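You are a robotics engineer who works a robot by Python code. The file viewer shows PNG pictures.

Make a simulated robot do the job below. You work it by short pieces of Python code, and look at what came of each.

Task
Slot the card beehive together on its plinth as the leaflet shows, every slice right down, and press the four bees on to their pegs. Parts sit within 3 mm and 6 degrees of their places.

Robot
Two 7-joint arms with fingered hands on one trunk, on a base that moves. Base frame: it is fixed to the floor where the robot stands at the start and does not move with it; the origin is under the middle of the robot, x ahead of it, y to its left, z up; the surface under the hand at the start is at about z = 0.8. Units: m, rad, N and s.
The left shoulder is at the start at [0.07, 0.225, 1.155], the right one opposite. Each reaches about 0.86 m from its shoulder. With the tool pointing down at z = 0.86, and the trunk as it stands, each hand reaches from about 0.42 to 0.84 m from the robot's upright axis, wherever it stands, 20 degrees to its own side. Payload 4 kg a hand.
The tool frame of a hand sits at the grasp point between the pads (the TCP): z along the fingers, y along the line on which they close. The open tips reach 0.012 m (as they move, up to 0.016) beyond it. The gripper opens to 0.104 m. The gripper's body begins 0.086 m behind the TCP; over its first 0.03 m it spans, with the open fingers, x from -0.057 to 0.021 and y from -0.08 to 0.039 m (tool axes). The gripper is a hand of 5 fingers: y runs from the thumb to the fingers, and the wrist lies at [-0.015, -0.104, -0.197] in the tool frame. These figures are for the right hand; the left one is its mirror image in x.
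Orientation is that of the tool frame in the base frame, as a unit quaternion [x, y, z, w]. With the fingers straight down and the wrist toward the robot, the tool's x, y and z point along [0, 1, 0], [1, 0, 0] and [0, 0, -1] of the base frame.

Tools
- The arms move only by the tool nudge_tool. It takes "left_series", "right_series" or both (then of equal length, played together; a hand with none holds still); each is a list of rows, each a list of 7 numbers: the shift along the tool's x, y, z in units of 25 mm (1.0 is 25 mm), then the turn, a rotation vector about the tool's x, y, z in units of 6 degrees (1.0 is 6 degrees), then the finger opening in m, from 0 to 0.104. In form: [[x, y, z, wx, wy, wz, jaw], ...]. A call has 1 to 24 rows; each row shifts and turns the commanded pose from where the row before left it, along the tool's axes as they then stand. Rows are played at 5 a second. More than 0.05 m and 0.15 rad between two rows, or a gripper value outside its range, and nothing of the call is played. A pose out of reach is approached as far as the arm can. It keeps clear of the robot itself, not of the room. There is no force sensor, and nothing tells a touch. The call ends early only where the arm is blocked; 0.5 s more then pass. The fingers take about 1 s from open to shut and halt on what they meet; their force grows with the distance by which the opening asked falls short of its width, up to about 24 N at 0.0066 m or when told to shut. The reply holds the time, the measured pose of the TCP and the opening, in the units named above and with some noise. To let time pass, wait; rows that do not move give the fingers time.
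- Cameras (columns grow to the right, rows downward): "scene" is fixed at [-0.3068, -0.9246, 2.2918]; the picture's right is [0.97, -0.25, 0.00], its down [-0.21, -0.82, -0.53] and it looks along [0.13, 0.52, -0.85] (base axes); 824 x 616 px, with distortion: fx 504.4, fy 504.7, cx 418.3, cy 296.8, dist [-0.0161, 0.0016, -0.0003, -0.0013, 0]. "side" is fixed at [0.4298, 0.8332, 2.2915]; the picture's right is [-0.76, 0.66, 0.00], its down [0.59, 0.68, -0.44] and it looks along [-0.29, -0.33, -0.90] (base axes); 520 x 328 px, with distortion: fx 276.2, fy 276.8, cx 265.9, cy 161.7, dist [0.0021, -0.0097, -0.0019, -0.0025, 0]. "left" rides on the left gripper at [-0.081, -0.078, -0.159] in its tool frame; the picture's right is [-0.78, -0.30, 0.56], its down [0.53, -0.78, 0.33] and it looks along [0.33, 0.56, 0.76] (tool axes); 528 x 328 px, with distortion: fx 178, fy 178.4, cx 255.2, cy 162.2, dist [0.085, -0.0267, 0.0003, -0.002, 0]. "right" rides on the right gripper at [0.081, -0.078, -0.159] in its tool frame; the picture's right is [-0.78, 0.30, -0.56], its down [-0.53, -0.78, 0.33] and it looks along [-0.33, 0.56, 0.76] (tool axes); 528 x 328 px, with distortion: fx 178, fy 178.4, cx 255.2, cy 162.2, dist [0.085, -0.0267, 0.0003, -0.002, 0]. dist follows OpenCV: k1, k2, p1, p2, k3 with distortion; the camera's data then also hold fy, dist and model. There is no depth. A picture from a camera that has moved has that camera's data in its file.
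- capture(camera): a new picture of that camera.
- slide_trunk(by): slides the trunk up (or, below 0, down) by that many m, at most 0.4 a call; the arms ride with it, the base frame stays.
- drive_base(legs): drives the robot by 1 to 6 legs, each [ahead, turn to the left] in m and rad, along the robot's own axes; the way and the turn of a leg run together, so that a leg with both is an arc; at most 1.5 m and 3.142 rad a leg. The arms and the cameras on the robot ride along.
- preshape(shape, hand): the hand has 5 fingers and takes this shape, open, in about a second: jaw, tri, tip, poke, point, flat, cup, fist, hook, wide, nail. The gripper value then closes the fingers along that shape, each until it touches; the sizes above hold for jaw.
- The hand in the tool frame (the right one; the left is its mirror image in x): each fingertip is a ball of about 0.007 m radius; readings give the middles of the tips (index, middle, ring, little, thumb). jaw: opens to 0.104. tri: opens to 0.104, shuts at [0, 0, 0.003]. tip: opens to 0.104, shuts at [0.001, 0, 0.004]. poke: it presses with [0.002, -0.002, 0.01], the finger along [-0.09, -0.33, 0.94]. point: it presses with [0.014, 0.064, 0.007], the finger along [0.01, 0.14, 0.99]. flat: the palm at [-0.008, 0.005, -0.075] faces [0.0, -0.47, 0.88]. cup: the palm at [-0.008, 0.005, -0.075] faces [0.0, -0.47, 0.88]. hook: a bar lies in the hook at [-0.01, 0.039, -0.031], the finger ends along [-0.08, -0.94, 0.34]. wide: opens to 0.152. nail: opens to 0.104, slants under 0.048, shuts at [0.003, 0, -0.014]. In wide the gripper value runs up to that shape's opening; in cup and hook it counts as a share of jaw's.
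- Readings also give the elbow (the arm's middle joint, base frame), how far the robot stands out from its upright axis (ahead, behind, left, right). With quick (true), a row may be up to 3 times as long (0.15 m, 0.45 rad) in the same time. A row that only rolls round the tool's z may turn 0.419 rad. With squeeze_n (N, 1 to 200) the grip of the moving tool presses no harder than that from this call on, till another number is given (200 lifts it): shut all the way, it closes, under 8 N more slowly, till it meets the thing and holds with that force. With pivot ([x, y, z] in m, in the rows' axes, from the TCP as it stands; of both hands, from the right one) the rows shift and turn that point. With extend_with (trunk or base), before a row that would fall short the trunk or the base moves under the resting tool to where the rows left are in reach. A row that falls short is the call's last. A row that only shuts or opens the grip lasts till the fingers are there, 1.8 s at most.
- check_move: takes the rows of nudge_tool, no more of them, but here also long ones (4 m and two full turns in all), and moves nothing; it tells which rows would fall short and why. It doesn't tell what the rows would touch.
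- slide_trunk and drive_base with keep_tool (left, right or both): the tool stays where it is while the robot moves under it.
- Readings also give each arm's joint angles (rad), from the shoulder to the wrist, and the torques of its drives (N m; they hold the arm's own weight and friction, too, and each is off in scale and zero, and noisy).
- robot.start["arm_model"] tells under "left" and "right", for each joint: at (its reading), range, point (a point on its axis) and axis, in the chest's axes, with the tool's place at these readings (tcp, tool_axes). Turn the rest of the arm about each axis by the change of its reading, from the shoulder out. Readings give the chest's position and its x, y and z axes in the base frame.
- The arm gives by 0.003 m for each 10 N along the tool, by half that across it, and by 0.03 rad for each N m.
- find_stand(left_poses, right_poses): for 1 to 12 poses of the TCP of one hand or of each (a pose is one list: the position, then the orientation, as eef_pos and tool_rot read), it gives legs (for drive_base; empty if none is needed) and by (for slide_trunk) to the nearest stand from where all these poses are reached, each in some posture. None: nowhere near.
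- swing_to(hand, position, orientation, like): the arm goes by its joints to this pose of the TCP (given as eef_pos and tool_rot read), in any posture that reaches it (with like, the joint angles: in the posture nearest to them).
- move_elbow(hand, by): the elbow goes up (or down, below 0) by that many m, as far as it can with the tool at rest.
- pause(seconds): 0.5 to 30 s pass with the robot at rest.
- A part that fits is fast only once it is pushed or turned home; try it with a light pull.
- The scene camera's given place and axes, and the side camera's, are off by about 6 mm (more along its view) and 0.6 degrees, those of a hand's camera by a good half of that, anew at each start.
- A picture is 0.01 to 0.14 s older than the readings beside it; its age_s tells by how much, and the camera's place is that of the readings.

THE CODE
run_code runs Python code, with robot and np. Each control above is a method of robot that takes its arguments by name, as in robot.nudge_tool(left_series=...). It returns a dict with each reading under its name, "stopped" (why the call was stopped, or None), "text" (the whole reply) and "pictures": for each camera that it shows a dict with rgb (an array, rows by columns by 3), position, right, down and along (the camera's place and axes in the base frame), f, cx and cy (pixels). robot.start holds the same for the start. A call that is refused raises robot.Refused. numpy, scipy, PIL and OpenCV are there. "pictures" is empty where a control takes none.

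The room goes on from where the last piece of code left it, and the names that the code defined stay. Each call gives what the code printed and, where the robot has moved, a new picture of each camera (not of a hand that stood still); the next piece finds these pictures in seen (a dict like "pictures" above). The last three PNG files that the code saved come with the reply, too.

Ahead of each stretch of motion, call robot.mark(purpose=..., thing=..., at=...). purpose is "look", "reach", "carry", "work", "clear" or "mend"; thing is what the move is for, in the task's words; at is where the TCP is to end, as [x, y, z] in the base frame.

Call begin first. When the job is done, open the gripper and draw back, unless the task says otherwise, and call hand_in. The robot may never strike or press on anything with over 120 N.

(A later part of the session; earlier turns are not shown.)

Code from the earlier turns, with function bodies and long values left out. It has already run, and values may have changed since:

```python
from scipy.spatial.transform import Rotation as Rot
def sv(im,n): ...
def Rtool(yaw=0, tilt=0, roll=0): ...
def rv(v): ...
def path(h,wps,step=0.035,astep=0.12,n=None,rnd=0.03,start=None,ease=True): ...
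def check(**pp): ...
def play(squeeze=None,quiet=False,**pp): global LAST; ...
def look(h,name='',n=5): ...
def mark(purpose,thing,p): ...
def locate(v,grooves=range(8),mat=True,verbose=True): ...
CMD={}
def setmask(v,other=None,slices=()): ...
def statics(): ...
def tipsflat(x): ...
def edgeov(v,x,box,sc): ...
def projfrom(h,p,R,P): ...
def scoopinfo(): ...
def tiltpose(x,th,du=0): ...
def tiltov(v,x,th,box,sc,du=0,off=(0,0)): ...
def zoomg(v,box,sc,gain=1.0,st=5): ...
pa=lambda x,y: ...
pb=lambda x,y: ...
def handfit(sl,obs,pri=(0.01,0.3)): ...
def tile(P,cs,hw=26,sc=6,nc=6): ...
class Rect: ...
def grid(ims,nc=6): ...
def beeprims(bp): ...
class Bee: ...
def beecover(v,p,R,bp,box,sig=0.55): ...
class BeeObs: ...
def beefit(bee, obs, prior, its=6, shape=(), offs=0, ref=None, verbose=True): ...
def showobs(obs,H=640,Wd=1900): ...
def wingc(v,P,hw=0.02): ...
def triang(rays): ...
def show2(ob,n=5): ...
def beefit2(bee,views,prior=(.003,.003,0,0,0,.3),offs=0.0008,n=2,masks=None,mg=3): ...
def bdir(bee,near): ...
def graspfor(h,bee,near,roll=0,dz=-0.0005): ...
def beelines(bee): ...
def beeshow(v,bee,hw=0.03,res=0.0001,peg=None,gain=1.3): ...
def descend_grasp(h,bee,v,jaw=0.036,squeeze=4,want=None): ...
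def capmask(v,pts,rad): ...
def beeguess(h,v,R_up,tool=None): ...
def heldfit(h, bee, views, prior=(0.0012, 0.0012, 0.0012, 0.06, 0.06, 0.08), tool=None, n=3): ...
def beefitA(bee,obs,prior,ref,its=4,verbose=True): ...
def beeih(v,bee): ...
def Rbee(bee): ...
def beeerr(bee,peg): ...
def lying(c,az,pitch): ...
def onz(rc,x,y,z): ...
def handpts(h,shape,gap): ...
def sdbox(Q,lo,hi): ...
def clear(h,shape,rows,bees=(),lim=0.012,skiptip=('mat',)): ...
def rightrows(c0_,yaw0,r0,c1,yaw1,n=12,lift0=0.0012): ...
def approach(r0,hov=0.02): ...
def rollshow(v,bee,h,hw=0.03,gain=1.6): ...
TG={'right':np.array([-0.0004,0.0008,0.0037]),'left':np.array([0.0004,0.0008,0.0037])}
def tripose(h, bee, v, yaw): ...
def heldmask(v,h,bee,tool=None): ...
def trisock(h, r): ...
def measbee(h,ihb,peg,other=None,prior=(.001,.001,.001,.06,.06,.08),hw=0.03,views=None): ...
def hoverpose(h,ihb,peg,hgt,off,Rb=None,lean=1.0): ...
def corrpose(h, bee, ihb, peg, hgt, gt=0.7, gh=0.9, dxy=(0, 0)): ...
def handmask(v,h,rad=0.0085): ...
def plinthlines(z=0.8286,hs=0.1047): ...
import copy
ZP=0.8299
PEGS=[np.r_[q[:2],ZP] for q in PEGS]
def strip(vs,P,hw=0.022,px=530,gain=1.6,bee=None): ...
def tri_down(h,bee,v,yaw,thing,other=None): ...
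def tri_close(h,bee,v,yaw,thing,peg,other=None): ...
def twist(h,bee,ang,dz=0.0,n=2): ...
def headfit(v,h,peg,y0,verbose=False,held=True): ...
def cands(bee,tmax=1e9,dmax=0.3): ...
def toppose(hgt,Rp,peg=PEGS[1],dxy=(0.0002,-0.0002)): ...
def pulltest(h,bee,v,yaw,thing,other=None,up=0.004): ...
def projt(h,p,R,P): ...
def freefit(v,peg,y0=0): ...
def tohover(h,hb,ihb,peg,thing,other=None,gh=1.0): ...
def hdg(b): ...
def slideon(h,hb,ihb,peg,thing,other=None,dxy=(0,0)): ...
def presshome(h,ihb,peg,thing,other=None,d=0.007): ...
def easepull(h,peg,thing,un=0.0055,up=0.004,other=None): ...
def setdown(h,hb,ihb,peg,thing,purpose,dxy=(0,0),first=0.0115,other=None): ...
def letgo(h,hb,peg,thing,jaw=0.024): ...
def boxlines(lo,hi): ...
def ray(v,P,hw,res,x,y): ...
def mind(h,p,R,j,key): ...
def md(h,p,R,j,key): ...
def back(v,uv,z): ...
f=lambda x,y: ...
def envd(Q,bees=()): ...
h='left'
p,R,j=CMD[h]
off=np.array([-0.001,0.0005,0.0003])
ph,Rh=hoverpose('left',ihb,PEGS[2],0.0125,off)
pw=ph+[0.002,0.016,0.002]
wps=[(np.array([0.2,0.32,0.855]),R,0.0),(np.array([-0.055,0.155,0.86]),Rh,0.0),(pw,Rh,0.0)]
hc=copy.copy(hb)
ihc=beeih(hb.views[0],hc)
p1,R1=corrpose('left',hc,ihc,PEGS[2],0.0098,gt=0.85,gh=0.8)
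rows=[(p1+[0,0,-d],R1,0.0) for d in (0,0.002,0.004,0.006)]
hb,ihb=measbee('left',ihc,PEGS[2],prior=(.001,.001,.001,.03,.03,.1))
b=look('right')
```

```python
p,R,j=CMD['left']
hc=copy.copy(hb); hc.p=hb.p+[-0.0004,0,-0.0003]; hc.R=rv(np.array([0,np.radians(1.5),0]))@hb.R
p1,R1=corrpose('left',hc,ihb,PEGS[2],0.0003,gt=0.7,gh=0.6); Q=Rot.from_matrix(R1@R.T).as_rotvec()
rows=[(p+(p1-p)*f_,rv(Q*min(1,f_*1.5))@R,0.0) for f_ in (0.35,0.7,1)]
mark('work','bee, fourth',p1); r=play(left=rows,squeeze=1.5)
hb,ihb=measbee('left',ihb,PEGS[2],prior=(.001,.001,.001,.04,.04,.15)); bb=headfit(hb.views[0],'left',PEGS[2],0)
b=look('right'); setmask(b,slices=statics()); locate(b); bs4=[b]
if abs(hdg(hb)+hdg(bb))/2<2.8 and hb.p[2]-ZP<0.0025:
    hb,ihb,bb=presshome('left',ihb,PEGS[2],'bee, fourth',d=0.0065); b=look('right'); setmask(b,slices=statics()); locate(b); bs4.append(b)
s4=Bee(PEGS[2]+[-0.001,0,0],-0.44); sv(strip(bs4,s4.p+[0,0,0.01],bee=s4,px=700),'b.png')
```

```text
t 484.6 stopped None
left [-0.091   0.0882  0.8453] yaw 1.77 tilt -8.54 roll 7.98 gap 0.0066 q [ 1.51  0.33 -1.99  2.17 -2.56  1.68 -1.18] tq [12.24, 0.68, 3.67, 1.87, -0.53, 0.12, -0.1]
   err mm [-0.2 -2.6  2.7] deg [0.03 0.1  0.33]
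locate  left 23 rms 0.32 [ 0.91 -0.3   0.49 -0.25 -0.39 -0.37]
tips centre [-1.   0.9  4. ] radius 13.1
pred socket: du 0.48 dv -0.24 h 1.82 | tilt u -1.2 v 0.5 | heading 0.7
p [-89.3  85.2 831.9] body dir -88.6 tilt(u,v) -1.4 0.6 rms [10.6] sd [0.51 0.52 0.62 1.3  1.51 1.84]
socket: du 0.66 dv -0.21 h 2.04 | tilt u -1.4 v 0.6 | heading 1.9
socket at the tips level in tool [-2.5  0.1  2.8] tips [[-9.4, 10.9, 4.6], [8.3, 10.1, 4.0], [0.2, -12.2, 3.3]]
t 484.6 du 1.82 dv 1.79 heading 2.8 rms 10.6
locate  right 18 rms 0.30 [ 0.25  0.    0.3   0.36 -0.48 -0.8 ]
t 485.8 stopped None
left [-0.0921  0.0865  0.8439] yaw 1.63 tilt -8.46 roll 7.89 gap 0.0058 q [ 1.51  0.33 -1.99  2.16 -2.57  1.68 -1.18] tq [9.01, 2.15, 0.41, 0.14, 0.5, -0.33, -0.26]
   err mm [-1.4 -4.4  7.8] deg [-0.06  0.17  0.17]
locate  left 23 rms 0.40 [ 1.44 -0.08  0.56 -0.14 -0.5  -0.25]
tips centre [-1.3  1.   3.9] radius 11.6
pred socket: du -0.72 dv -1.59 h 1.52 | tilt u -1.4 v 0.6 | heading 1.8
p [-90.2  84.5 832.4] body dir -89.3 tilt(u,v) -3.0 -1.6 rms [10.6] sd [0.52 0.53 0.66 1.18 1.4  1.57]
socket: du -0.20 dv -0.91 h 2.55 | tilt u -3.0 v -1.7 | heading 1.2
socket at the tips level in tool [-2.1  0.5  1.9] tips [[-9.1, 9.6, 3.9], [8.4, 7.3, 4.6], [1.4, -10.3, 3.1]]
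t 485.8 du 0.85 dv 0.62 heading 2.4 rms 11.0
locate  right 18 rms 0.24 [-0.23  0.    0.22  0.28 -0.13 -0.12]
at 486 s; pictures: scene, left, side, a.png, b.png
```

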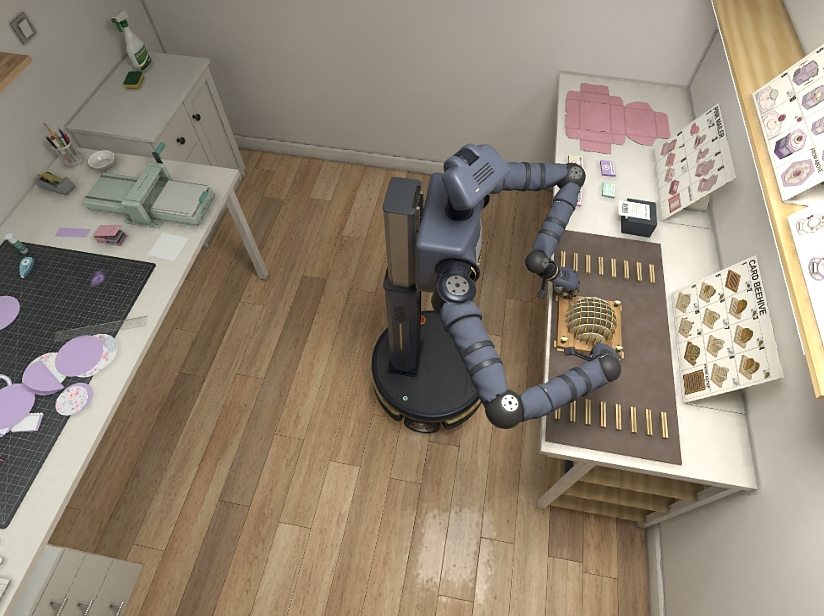

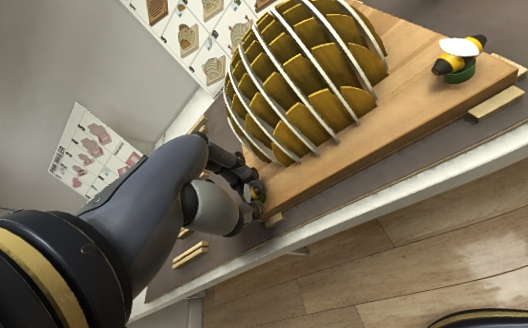

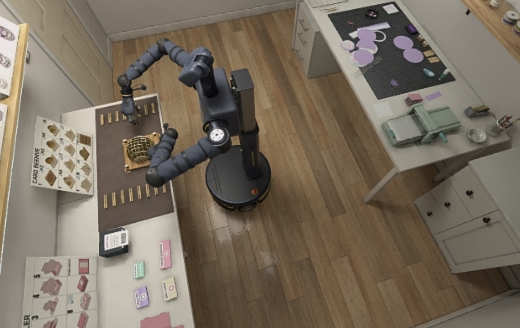

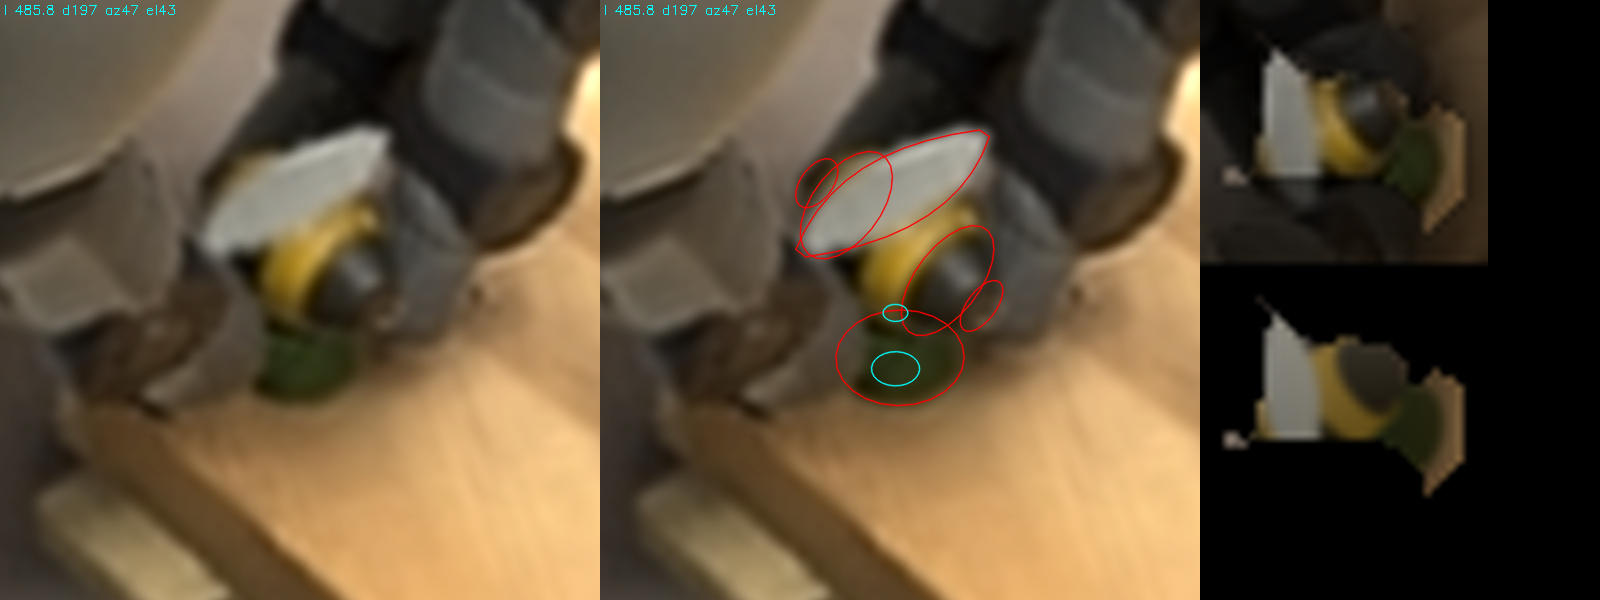

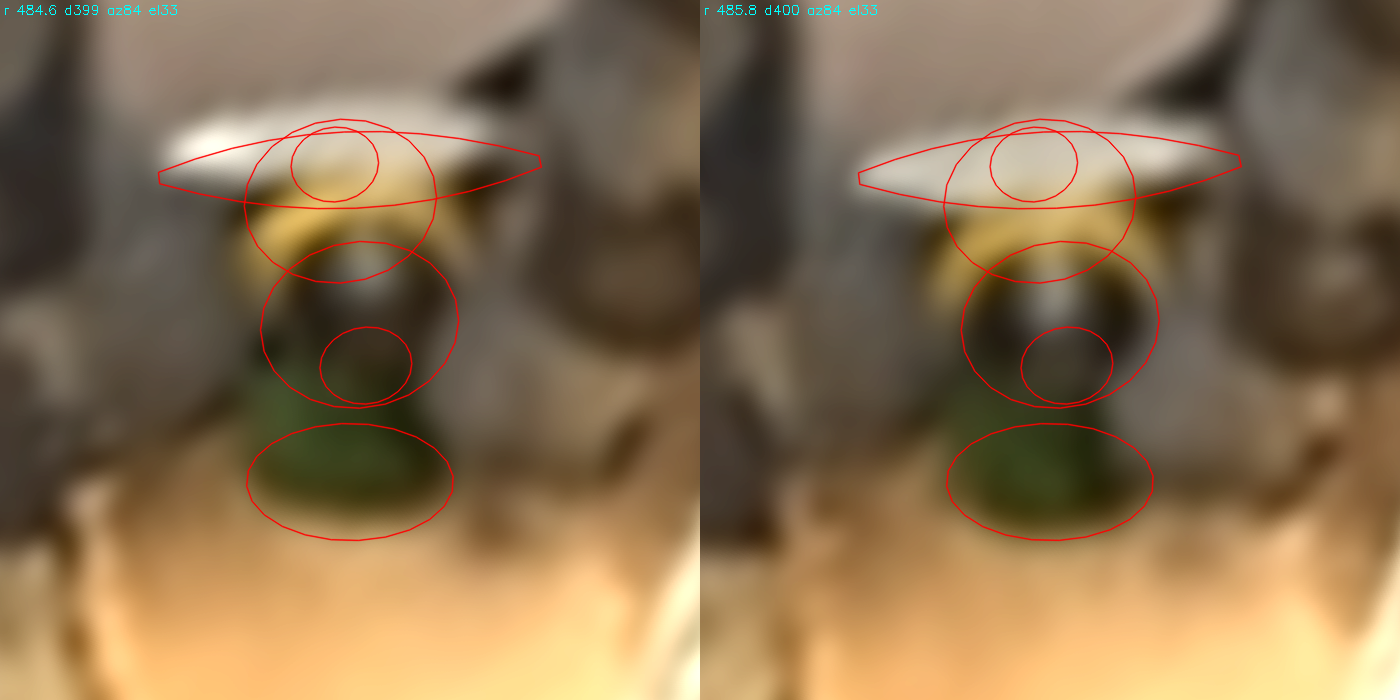

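```python
p,R,j=CMD['left']; off=np.array([-0.001,0.0015,-0.0005]); Rp=Rtool(0.5,0,0); pp=PEGS[2]+[0,0,0.036]-Rp@np.array([0,-0.0005,0.0035])+off
Q=Rot.from_matrix(Rp@R.T).as_rotvec(); p1=p+[0,0,0.0078]
rows=[(p+[0,0,0.004],R,0.0),(p1,R,0.0),(p1,R,0.013),(p1+[0,0,0.002],R,0.021),(p1+[0,-0.001,0.011],rv(Q*0.3)@R,0.022),(np.r_[pp[:2]+[0,0.001],p1[2]+0.02],rv(Q*0.7)@R,0.022),(pp,Rp,0.022)]
clear('left','tri',rows)
mark('clear','bee, fourth',pp); play(left=rows,squeeze=1.5)
a=look('left'); setmask(a,slices=statics()); locate(a); bb=headfit(a,'left',PEGS[2],0,held=False); aloose=a
b=look('right'); setmask(b,slices=statics()); locate(b); bs4.append(b); headfit(b,'left',PEGS[2],0,held=False)
sv(beeshow(a,Bee(PEGS[2].copy(),-0.44),hw=0.025,res=0.0000625,peg=PEGS[2],gain=1.4),'a.png'); sv(strip(bs4,s4.p+[0,0,0.01],bee=s4),'b.png')
```

```text
clearance mm: {('plinth', 'tip'): (-1.1, 0)}
t 488.3 stopped None
left [-0.0915  0.0851  0.8687] yaw 0.84 tilt 0.07 roll 0.32 gap 0.0239 q [ 1.56  0.47 -1.88  2.19 -2.4   1.49 -1.28] tq [13.68, 0.01, 5.58, 2.27, -0.94, -0.08, -0.04]
   err mm [-1.  -1.8 -0.2] deg [0.32 0.07 0.34]
locate  left 40 rms 0.35 [ 0.12 -0.72 -0.06 -0.47  0.84 -0.05]
t 488.3 du 1.08 dv 0.78 heading -5.7 rms 13.1
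locate  right 19 rms 0.41 [-0.02  0.    0.42  0.49 -0.45 -0.89]
t 488.3 du -0.16 dv 1.63 heading -8.0 rms 13.6
at 488 s; pictures: scene, left, side, a.png, b.png
```

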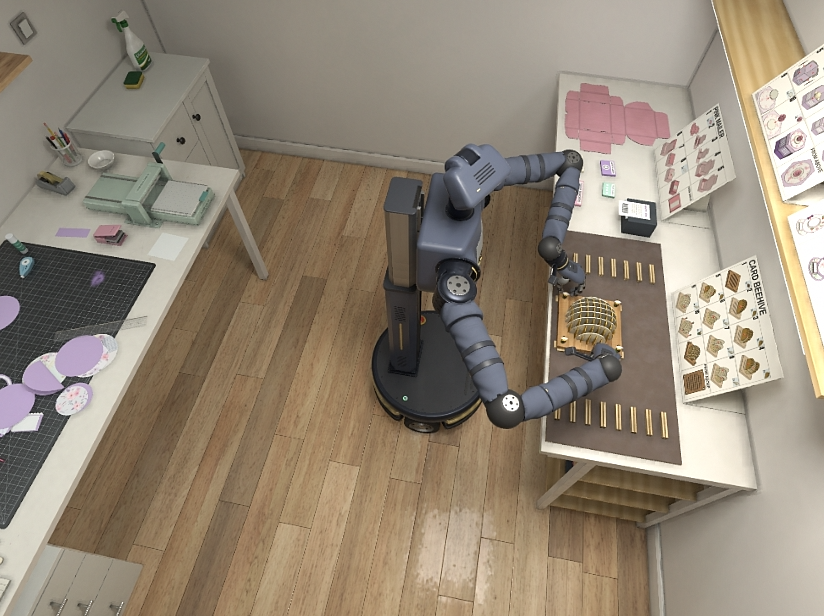

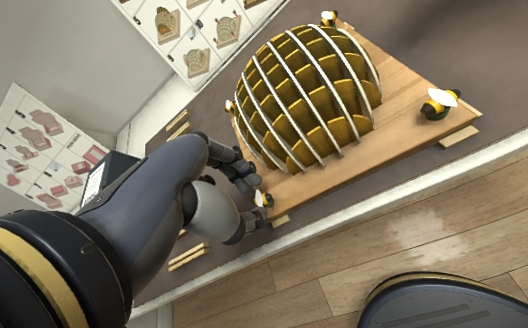

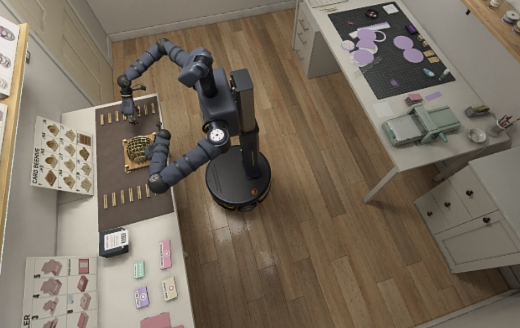

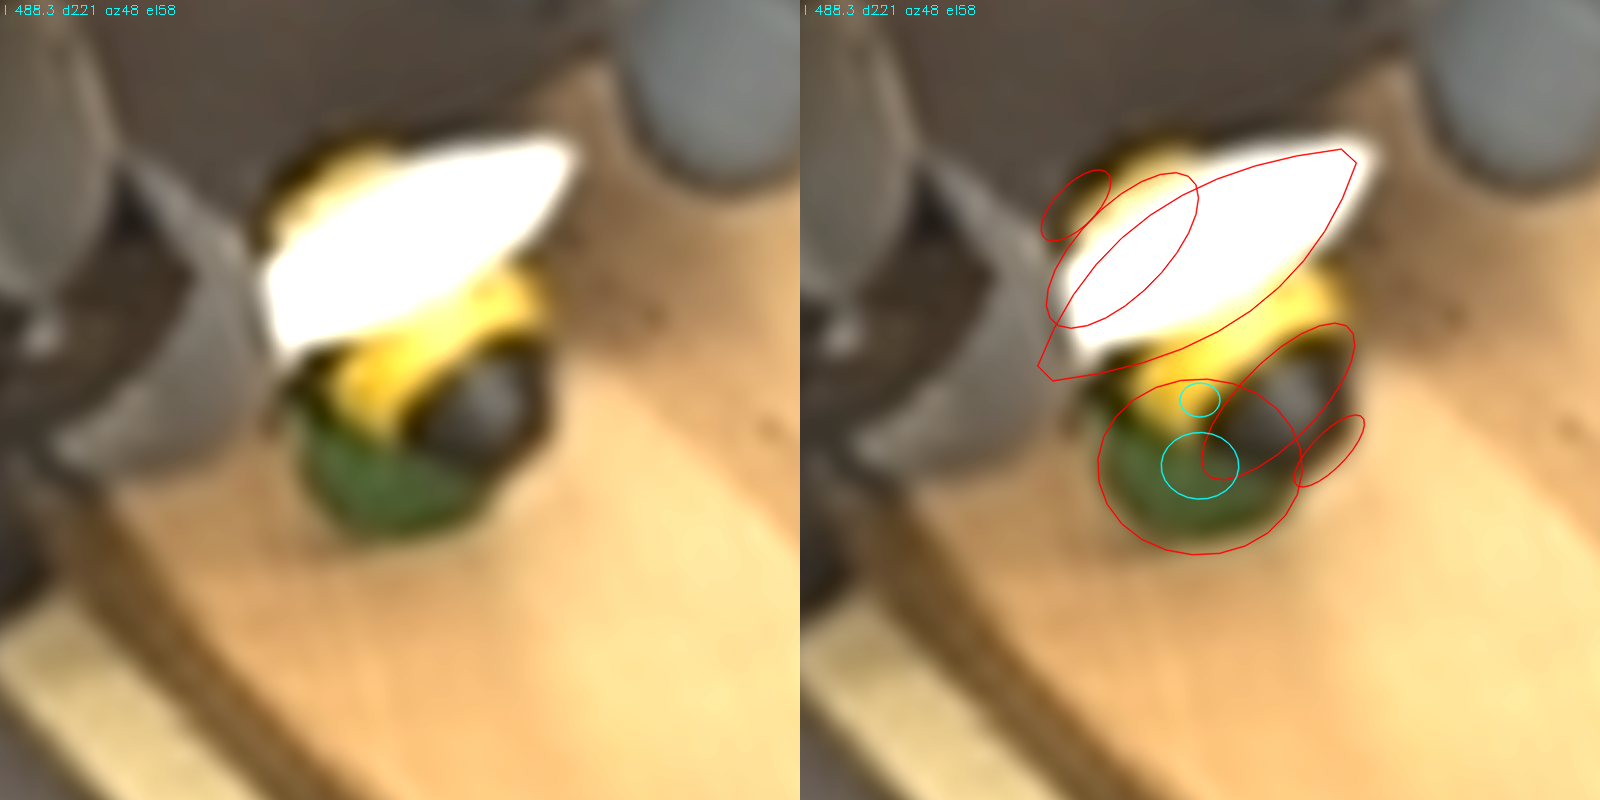

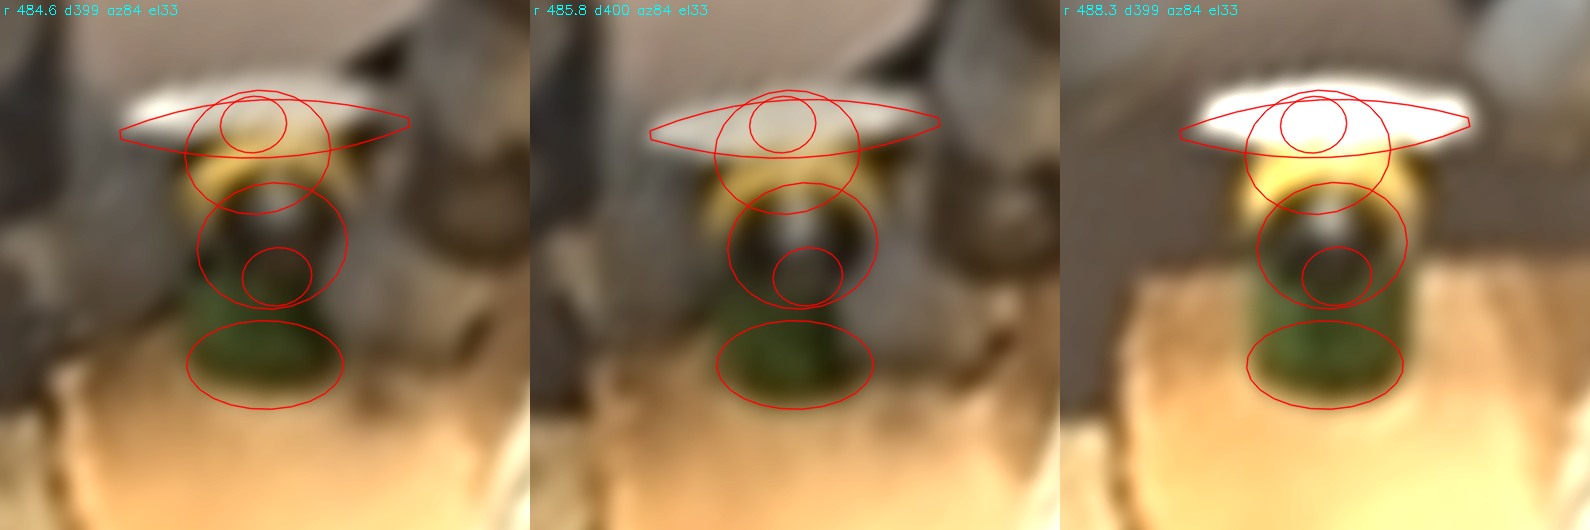

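```python
h='left'; p,R,j=CMD[h]
bq=Bee(PEGS[2]+[0.0002,0,0],-6.8); HG=0.0108; TG['left']=np.array([-0.0003,0.0005,0.0037])
pg,Rg=tripose(h,bq,aloose,-1.0); Q=Rot.from_matrix(Rg@R.T).as_rotvec()
rows=[(p+(pg-p)*f_,rv(Q*g_)@R,j_) for f_,g_,j_ in ((0.25,0.5,0.023),(0.58,1,0.023),(0.88,1,0.021),(1,1,0.018))]+[(pg,Rg,0.0)]
clear(h,'tri',rows); mark('mend','bee, fourth',pg)
r=play(left=rows,squeeze=1.5)
a=look(h); setmask(a,slices=statics()); locate(a); bb=headfit(a,h,PEGS[2],-6)
hb,ihb=measbee(h,beeih(a,Bee(PEGS[2]+[0,0,0.0013],hdg(bb)-0.44)),PEGS[2],views=[a],prior=(.001,.001,.0005,.03,.03,.15))
ang=-(hdg(hb)+hdg(bb))/2+0.5; print(ang)
hbq=copy.copy(hb); hbq.p=PEGS[2]+[0.0002,0,0.0013]
rows=twist(h,hbq,ang,dz=0.0003,n=2); mark('mend','bee, fourth',rows[-1][0]); r=play(left=rows,squeeze=1.5)
hb,ihb=measbee(h,ihb,PEGS[2],prior=(.001,.001,.001,.05,.05,.2)); bb=headfit(hb.views[0],h,PEGS[2],hdg(hb))
b=look('right'); setmask(b,slices=statics()); locate(b); bs4=bs4[-1:]+[b]; sv(strip(bs4,s4.p+[0,0,0.01],bee=s4,px=700),'b.png')
```

```text
clearance mm: {('plinth', 'tip'): (5.0, 3), ('dome', 'finger'): (11.1, 4)}
t 490.7 stopped None
left [-0.0896  0.0855  0.8451] yaw -0.65 tilt 0.06 roll -0.10 gap 0.0086 q [ 1.51  0.48 -1.92  2.17 -2.48  1.44 -1.28] tq [13.23, 0.38, 5.19, 2.21, -0.87, 0.01, -0.05]
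   err mm [ 0.3 -3.3  0.5] deg [-0.1   0.06  0.35]
locate  left 28 rms 0.26 [ 0.59  0.14  0.27 -0.02 -0.28  0.4 ]
t 490.7 du 0.86 dv -0.14 heading -8.8 rms 13.9
tips centre [-0.6 -1.7  3.3] radius 13.6
pred socket: du 0.00 dv 0.00 h 1.30 | tilt u 0.0 v -0.0 | heading -8.8
p [-89.5  85.2 831.3] body dir 79.8 tilt(u,v) -1.0 -1.6 rms [13.4] sd [0.28 0.27 0.43 1.02 1.13 1.04]
socket: du 0.51 dv -0.23 h 1.37 | tilt u -1.0 v -1.6 | heading -9.7
socket at the tips level in tool [-0.6 -0.4  3. ] tips [[-8.9, 9.0, 4.4], [8.5, 8.4, 3.0], [0.0, -15.3, 2.6]]
9.768139152824284
t 491.5 stopped None
left [-0.0897  0.0856  0.8449] yaw 9.14 tilt -0.00 roll 0.00 gap 0.0067 q [ 1.48  0.43 -1.88  2.14 -2.43  1.57 -1.14] tq [13.19, -0.02, 5.42, 2.54, -0.83, 0.15, -0.02]
   err mm [ 0.3 -3.3  0. ] deg [0.   0.   0.37]
locate  left 34 rms 0.29 [ 0.18 -0.72  0.12 -0.46  0.43 -0.92]
tips centre [-0.8 -2.   3.5] radius 13.4
pred socket: du 0.08 dv -0.40 h 1.43 | tilt u -0.7 v -1.8 | heading -0.0
p [-90.1  85.5 831.3] body dir 88.3 tilt(u,v) -3.0 -1.7 rms [11.7] sd [0.31 0.41 0.63 1.   1.31 1.2 ]
socket: du -0.06 dv 0.07 h 1.42 | tilt u -3.0 v -1.8 | heading -1.3
socket at the tips level in tool [-0.  -0.9  3. ] tips [[-9.8, 7.9, 3.9], [8.7, 7.4, 3.9], [0.0, -15.3, 2.6]]
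t 491.5 du -0.54 dv 0.23 heading 0.7 rms 12.3
locate  right 18 rms 0.42 [ 0.01  0.    0.42  0.49 -0.46 -0.96]
at 491 s; pictures: scene, left, side, a.png, b.png
```

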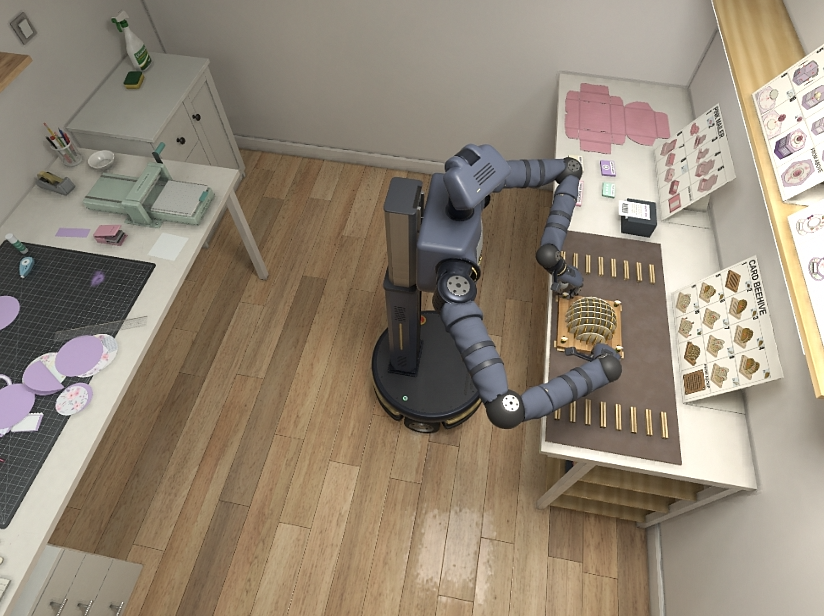

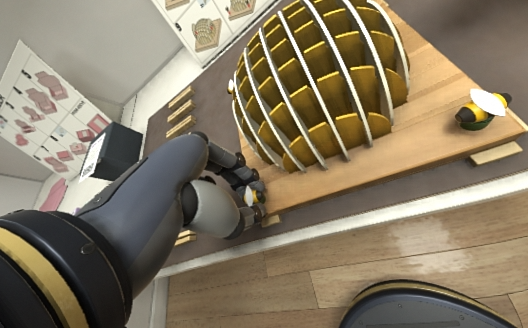

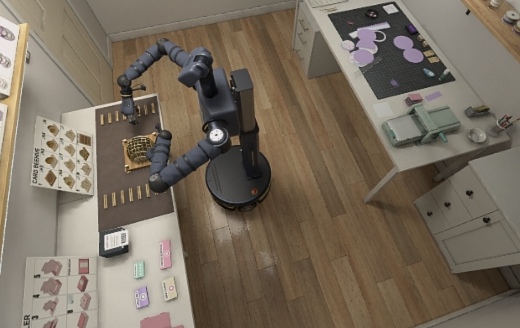

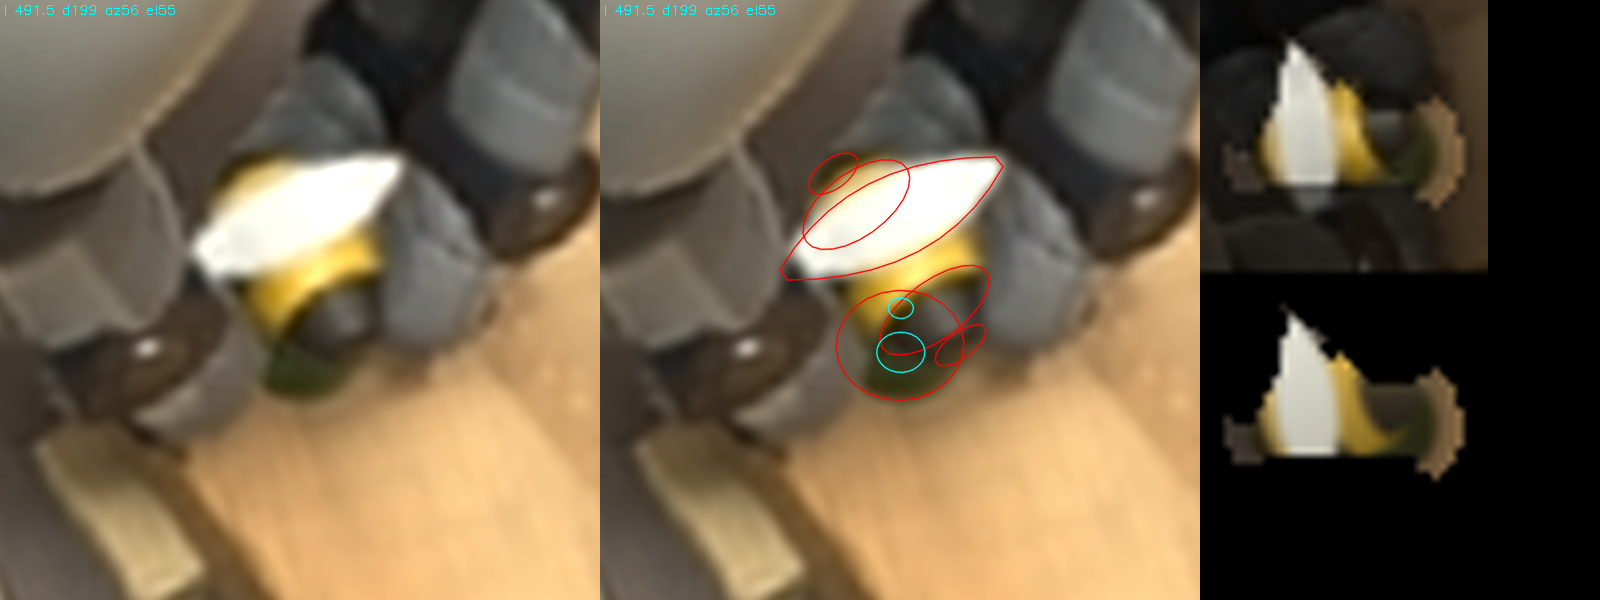

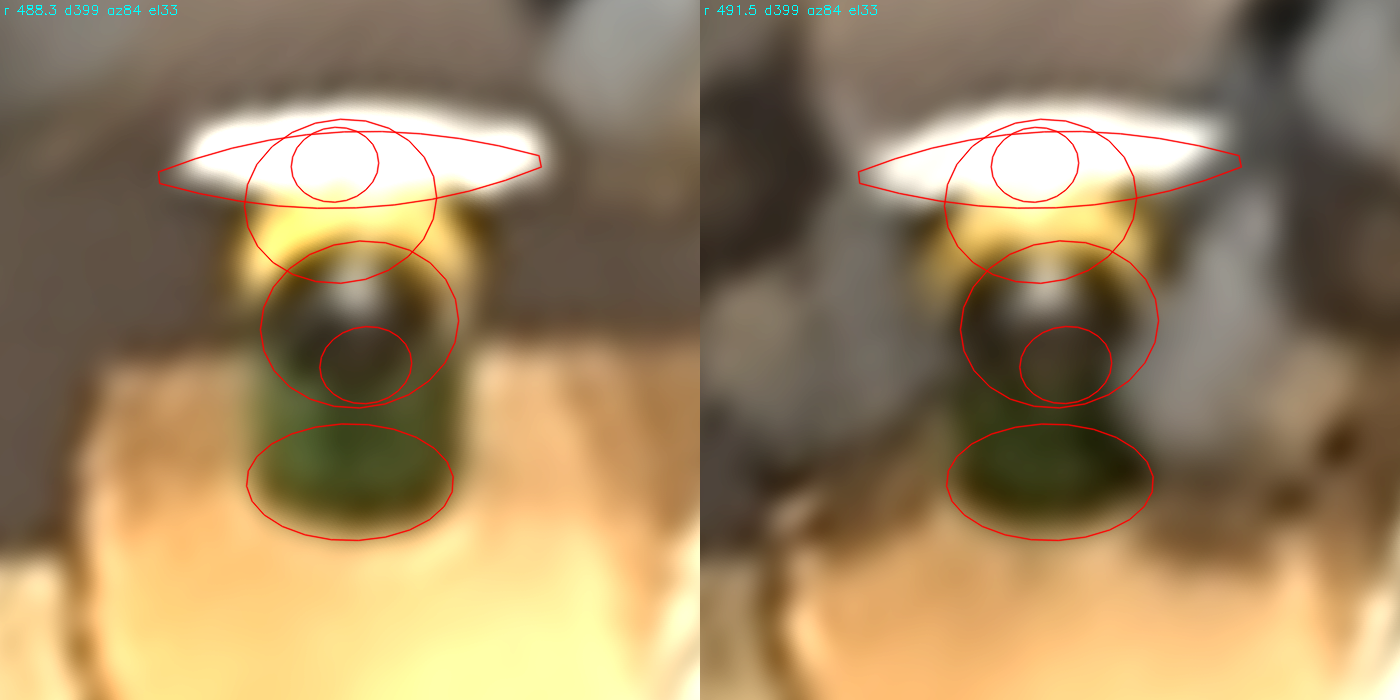

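```python
p,R,j=CMD[h]; p1=p+[0.0009,0.0004,0]; d=0.007
mark('work','bee, fourth',p1+[0,0,-d])
play(left=[(p1+[0,0,-0.0008],R,0.0)]+[(p1+[0.0005*f_,0.0006*f_,-d*f_],R,0.0) for f_ in (0.35,0.7,1)],squeeze=6)
hb,ihb=measbee(h,ihb,PEGS[2],prior=(.001,.001,.0012,.04,.04,.15)); bb=headfit(hb.views[0],h,PEGS[2],0)
b=look('right'); setmask(b,slices=statics()); locate(b); bs4.append(b); sv(strip(bs4,s4.p+[0,0,0.01],bee=s4),'b.png')
```

```text
t 492.6 stopped None
left [-0.0892  0.0863  0.8419] yaw 9.05 tilt -0.04 roll -0.32 gap 0.0043 q [ 1.48  0.43 -1.89  2.14 -2.44  1.56 -1.15] tq [11.59, 2.04, 3.0, 1.28, -0.26, 0.03, -0.2]
   err mm [-0.7 -3.6  4. ] deg [-0.31 -0.09  0.28]
locate  left 30 rms 0.21 [ 0.4  -0.14  0.43 -0.21 -0.37  0.03]
tips centre [-0.4 -2.2  3.3] radius 11.9
pred socket: du 0.79 dv 0.48 h -1.77 | tilt u -3.2 v -1.5 | heading -1.4
p [-89.5  85.4 829.1] body dir 86.1 tilt(u,v) -0.8 1.3 rms [11.8] sd [0.36 0.47 0.73 1.07 1.38 1.58]
socket: du 0.47 dv -0.01 h -0.85 | tilt u -0.8 v 1.3 | heading -3.4
socket at the tips level in tool [-0.  -0.8  2.1] tips [[-8.6, 6.4, 4.6], [8.1, 6.1, 2.5], [0.3, -14.1, 2.8]]
t 492.6 du -0.18 dv -0.01 heading -3.0 rms 11.9
locate  right 18 rms 0.31 [-0.42  0.    0.3   0.35 -0.08  0.09]
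at 493 s; pictures: scene, side, a.png, b.png
```

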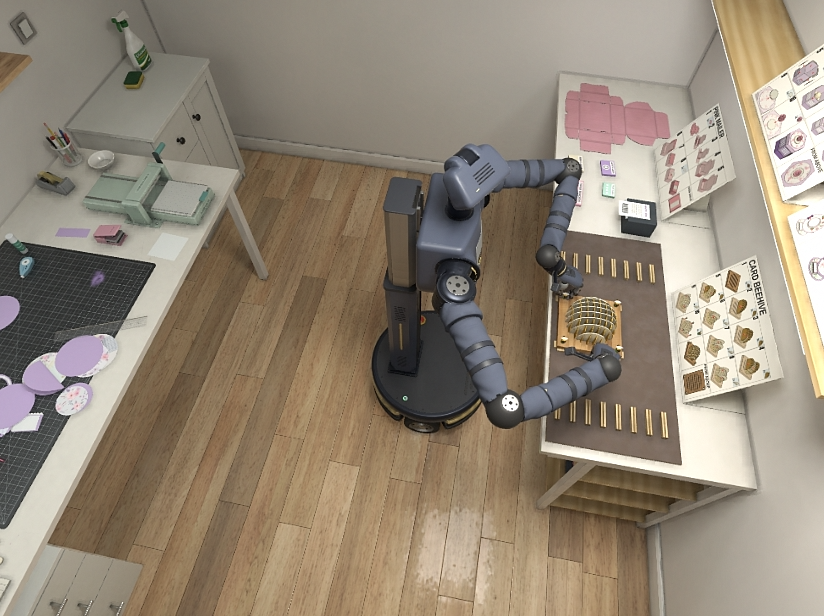

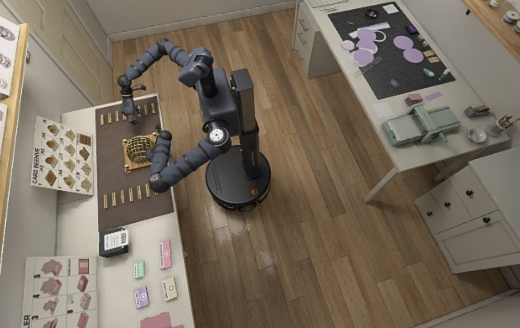

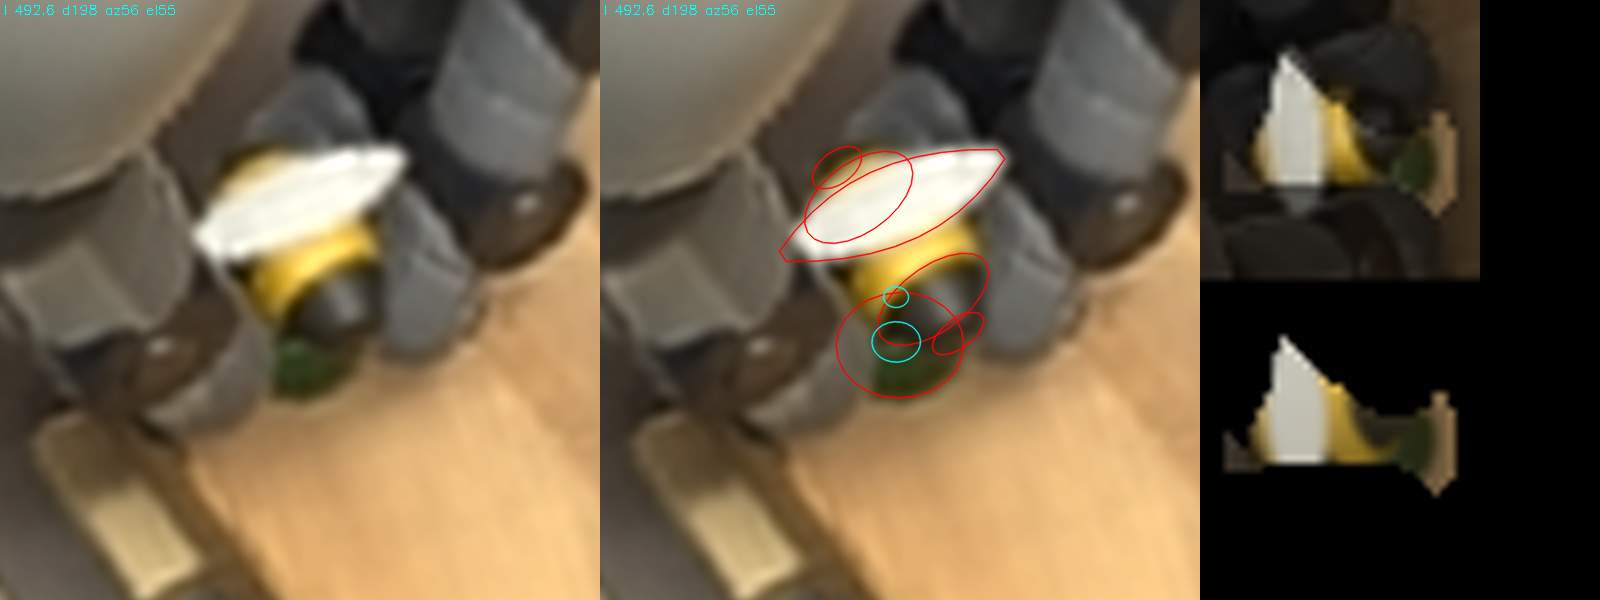

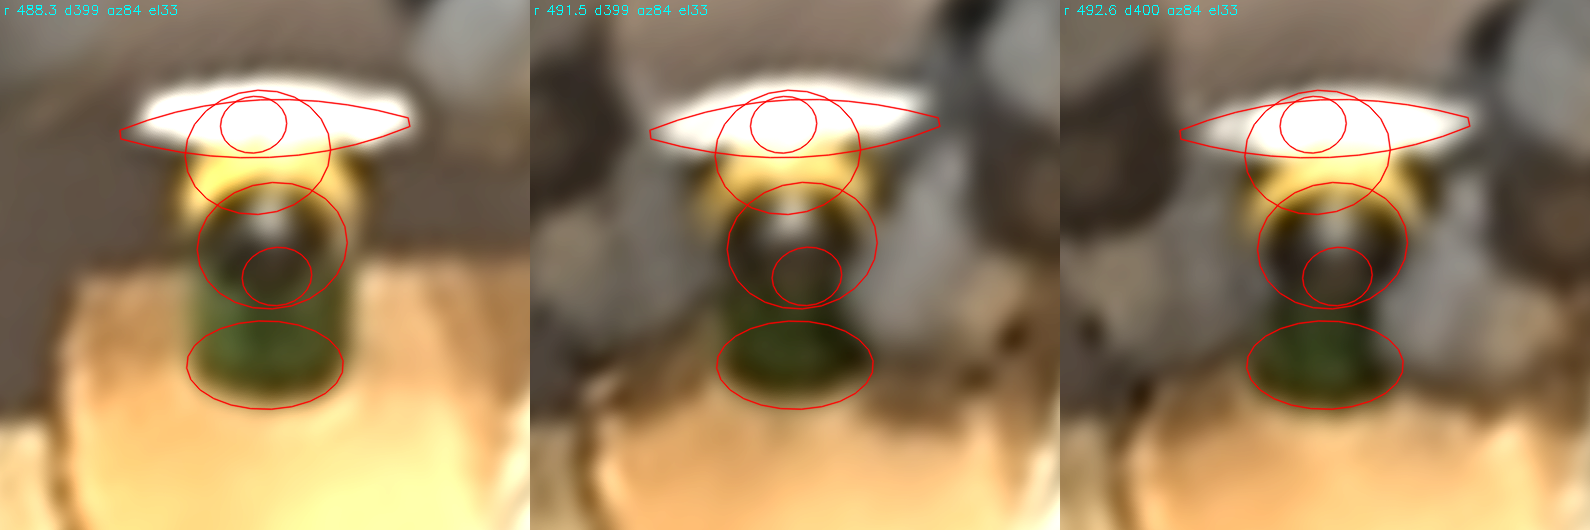

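```python
p,R,j=CMD[h]; p1=p+[-0.0005,-0.0004,0.0052]; R1=Rtool(3,0,0)
mark('work','bee, fourth',p+[0,0,-0.0014])
play(left=[(p+[0,0,-0.0014],R,0.0)],squeeze=6)
p2=p1+[-0.0008,0,-0.0002]; mark('work','bee, fourth',p2+[0,0,0.004])
play(left=[(p+[0,0,0.002],R,0.0),(p1,R,0.0),(p1,R,0.016),(p2,R1,0.018)],squeeze=1.5)
V=[]
def snap():
    a=look(h); setmask(a,slices=statics()); locate(a); b=look('right'); setmask(b,slices=statics()); locate(b); V.append([a,b])
    print((np.array(a.r[h+'_fingertips'])[[0,1,4]]*1e3).round(1).tolist(),a.tool()[0]); return headfit(a,h,PEGS[2],0)
bb=snap()
if abs(hdg(bb))<4.5:
    play(left=[(p2,R1,0.0)],squeeze=1.5); snap()
    play(left=[(p2+[0,0,0.002],R1,0.0),(p2+[0,0,0.004],R1,0.0)],squeeze=1.5); snap()
s4h=Bee(PEGS[2].copy(),-3)
sv(np.vstack([strip([v[0] for v in V],s4h.p+[0,0,0.01],bee=s4h,gain=1.3),strip([v[1] for v in V],s4.p+[0,0,0.01],bee=s4)]),'a.png')
```

```text
t 492.9 stopped None
left [-0.0891  0.0862  0.8418] yaw 9.05 tilt -0.04 roll -0.32 gap 0.0043 q [ 1.48  0.43 -1.89  2.14 -2.44  1.56 -1.15] tq [10.22, 1.55, 2.3, 0.25, -0.42, -0.24, -0.13]
   err mm [-0.5 -3.7  5.3] deg [-0.31 -0.09  0.28]
t 495.0 stopped None
left [-0.0907  0.0879  0.8422] yaw 3.22 tilt 0.03 roll 0.16 gap 0.015 q [ 1.5   0.46 -1.91  2.16 -2.46  1.5  -1.23] tq [13.83, 0.59, 5.98, 2.62, -0.89, -0.11, -0.02]
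   err mm [-0.9 -1.6 -0.7] deg [0.16 0.04 0.22]
locate  left 28 rms 0.39 [ 0.69 -0.39  0.11 -0.32  0.56  0.28]
locate  right 18 rms 0.23 [ 0.47  0.    0.22  0.27 -0.51 -0.27]
[[-9.3, 15.8, 4.5], [8.9, 16.4, 4.5], [-0.5, -16.5, 2.6]] [-0.0903  0.0872  0.843 ]
t 495.0 du 0.60 dv 0.50 heading -3.0 rms 13.5
t 496.1 stopped None
left [-0.0907  0.0878  0.8422] yaw 3.22 tilt 0.19 roll 0.13 gap 0.0057 q [ 1.5   0.46 -1.91  2.16 -2.46  1.5  -1.22] tq [13.57, 0.42, 6.51, 2.34, -1.05, 0.04, -0.02]
   err mm [-0.9 -1.7 -0.7] deg [0.12 0.2  0.22]
locate  left 31 rms 0.43 [ 0.86 -0.42  0.21 -0.38 -0.02  0.67]
locate  right 19 rms 0.21 [ 0.5   0.    0.2   0.25 -0.51 -0.32]
[[-9.1, 10.4, 4.2], [7.5, 7.4, 2.9], [1.1, -13.0, 2.7]] [-0.0902  0.087   0.843 ]
t 496.1 du 0.77 dv 0.49 heading -3.0 rms 14.3
t 497.0 stopped None
left [-0.0895  0.088   0.8453] yaw 3.22 tilt 0.19 roll 0.13 gap 0.0049 q [ 1.5   0.46 -1.91  2.16 -2.46  1.5  -1.23] tq [15.69, 0.22, 7.42, 2.81, -1.35, -0.16, 0.06]
   err mm [ 0.3 -1.5 -1.6] deg [0.12 0.2  0.22]
locate  left 31 rms 0.26 [-0.03 -0.74  0.39 -0.55 -0.01  0.09]
locate  right 19 rms 0.21 [ 0.54 -0.    0.2   0.24 -0.53 -0.23]
[[-9.1, 10.4, 4.2], [7.5, 9.1, 4.0], [0.4, -12.9, 2.8]] [-0.09    0.0869  0.8453]
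t 497.0 du 0.39 dv 0.22 heading -2.0 rms 13.1
at 497 s; pictures: scene, left, side, a.png
```

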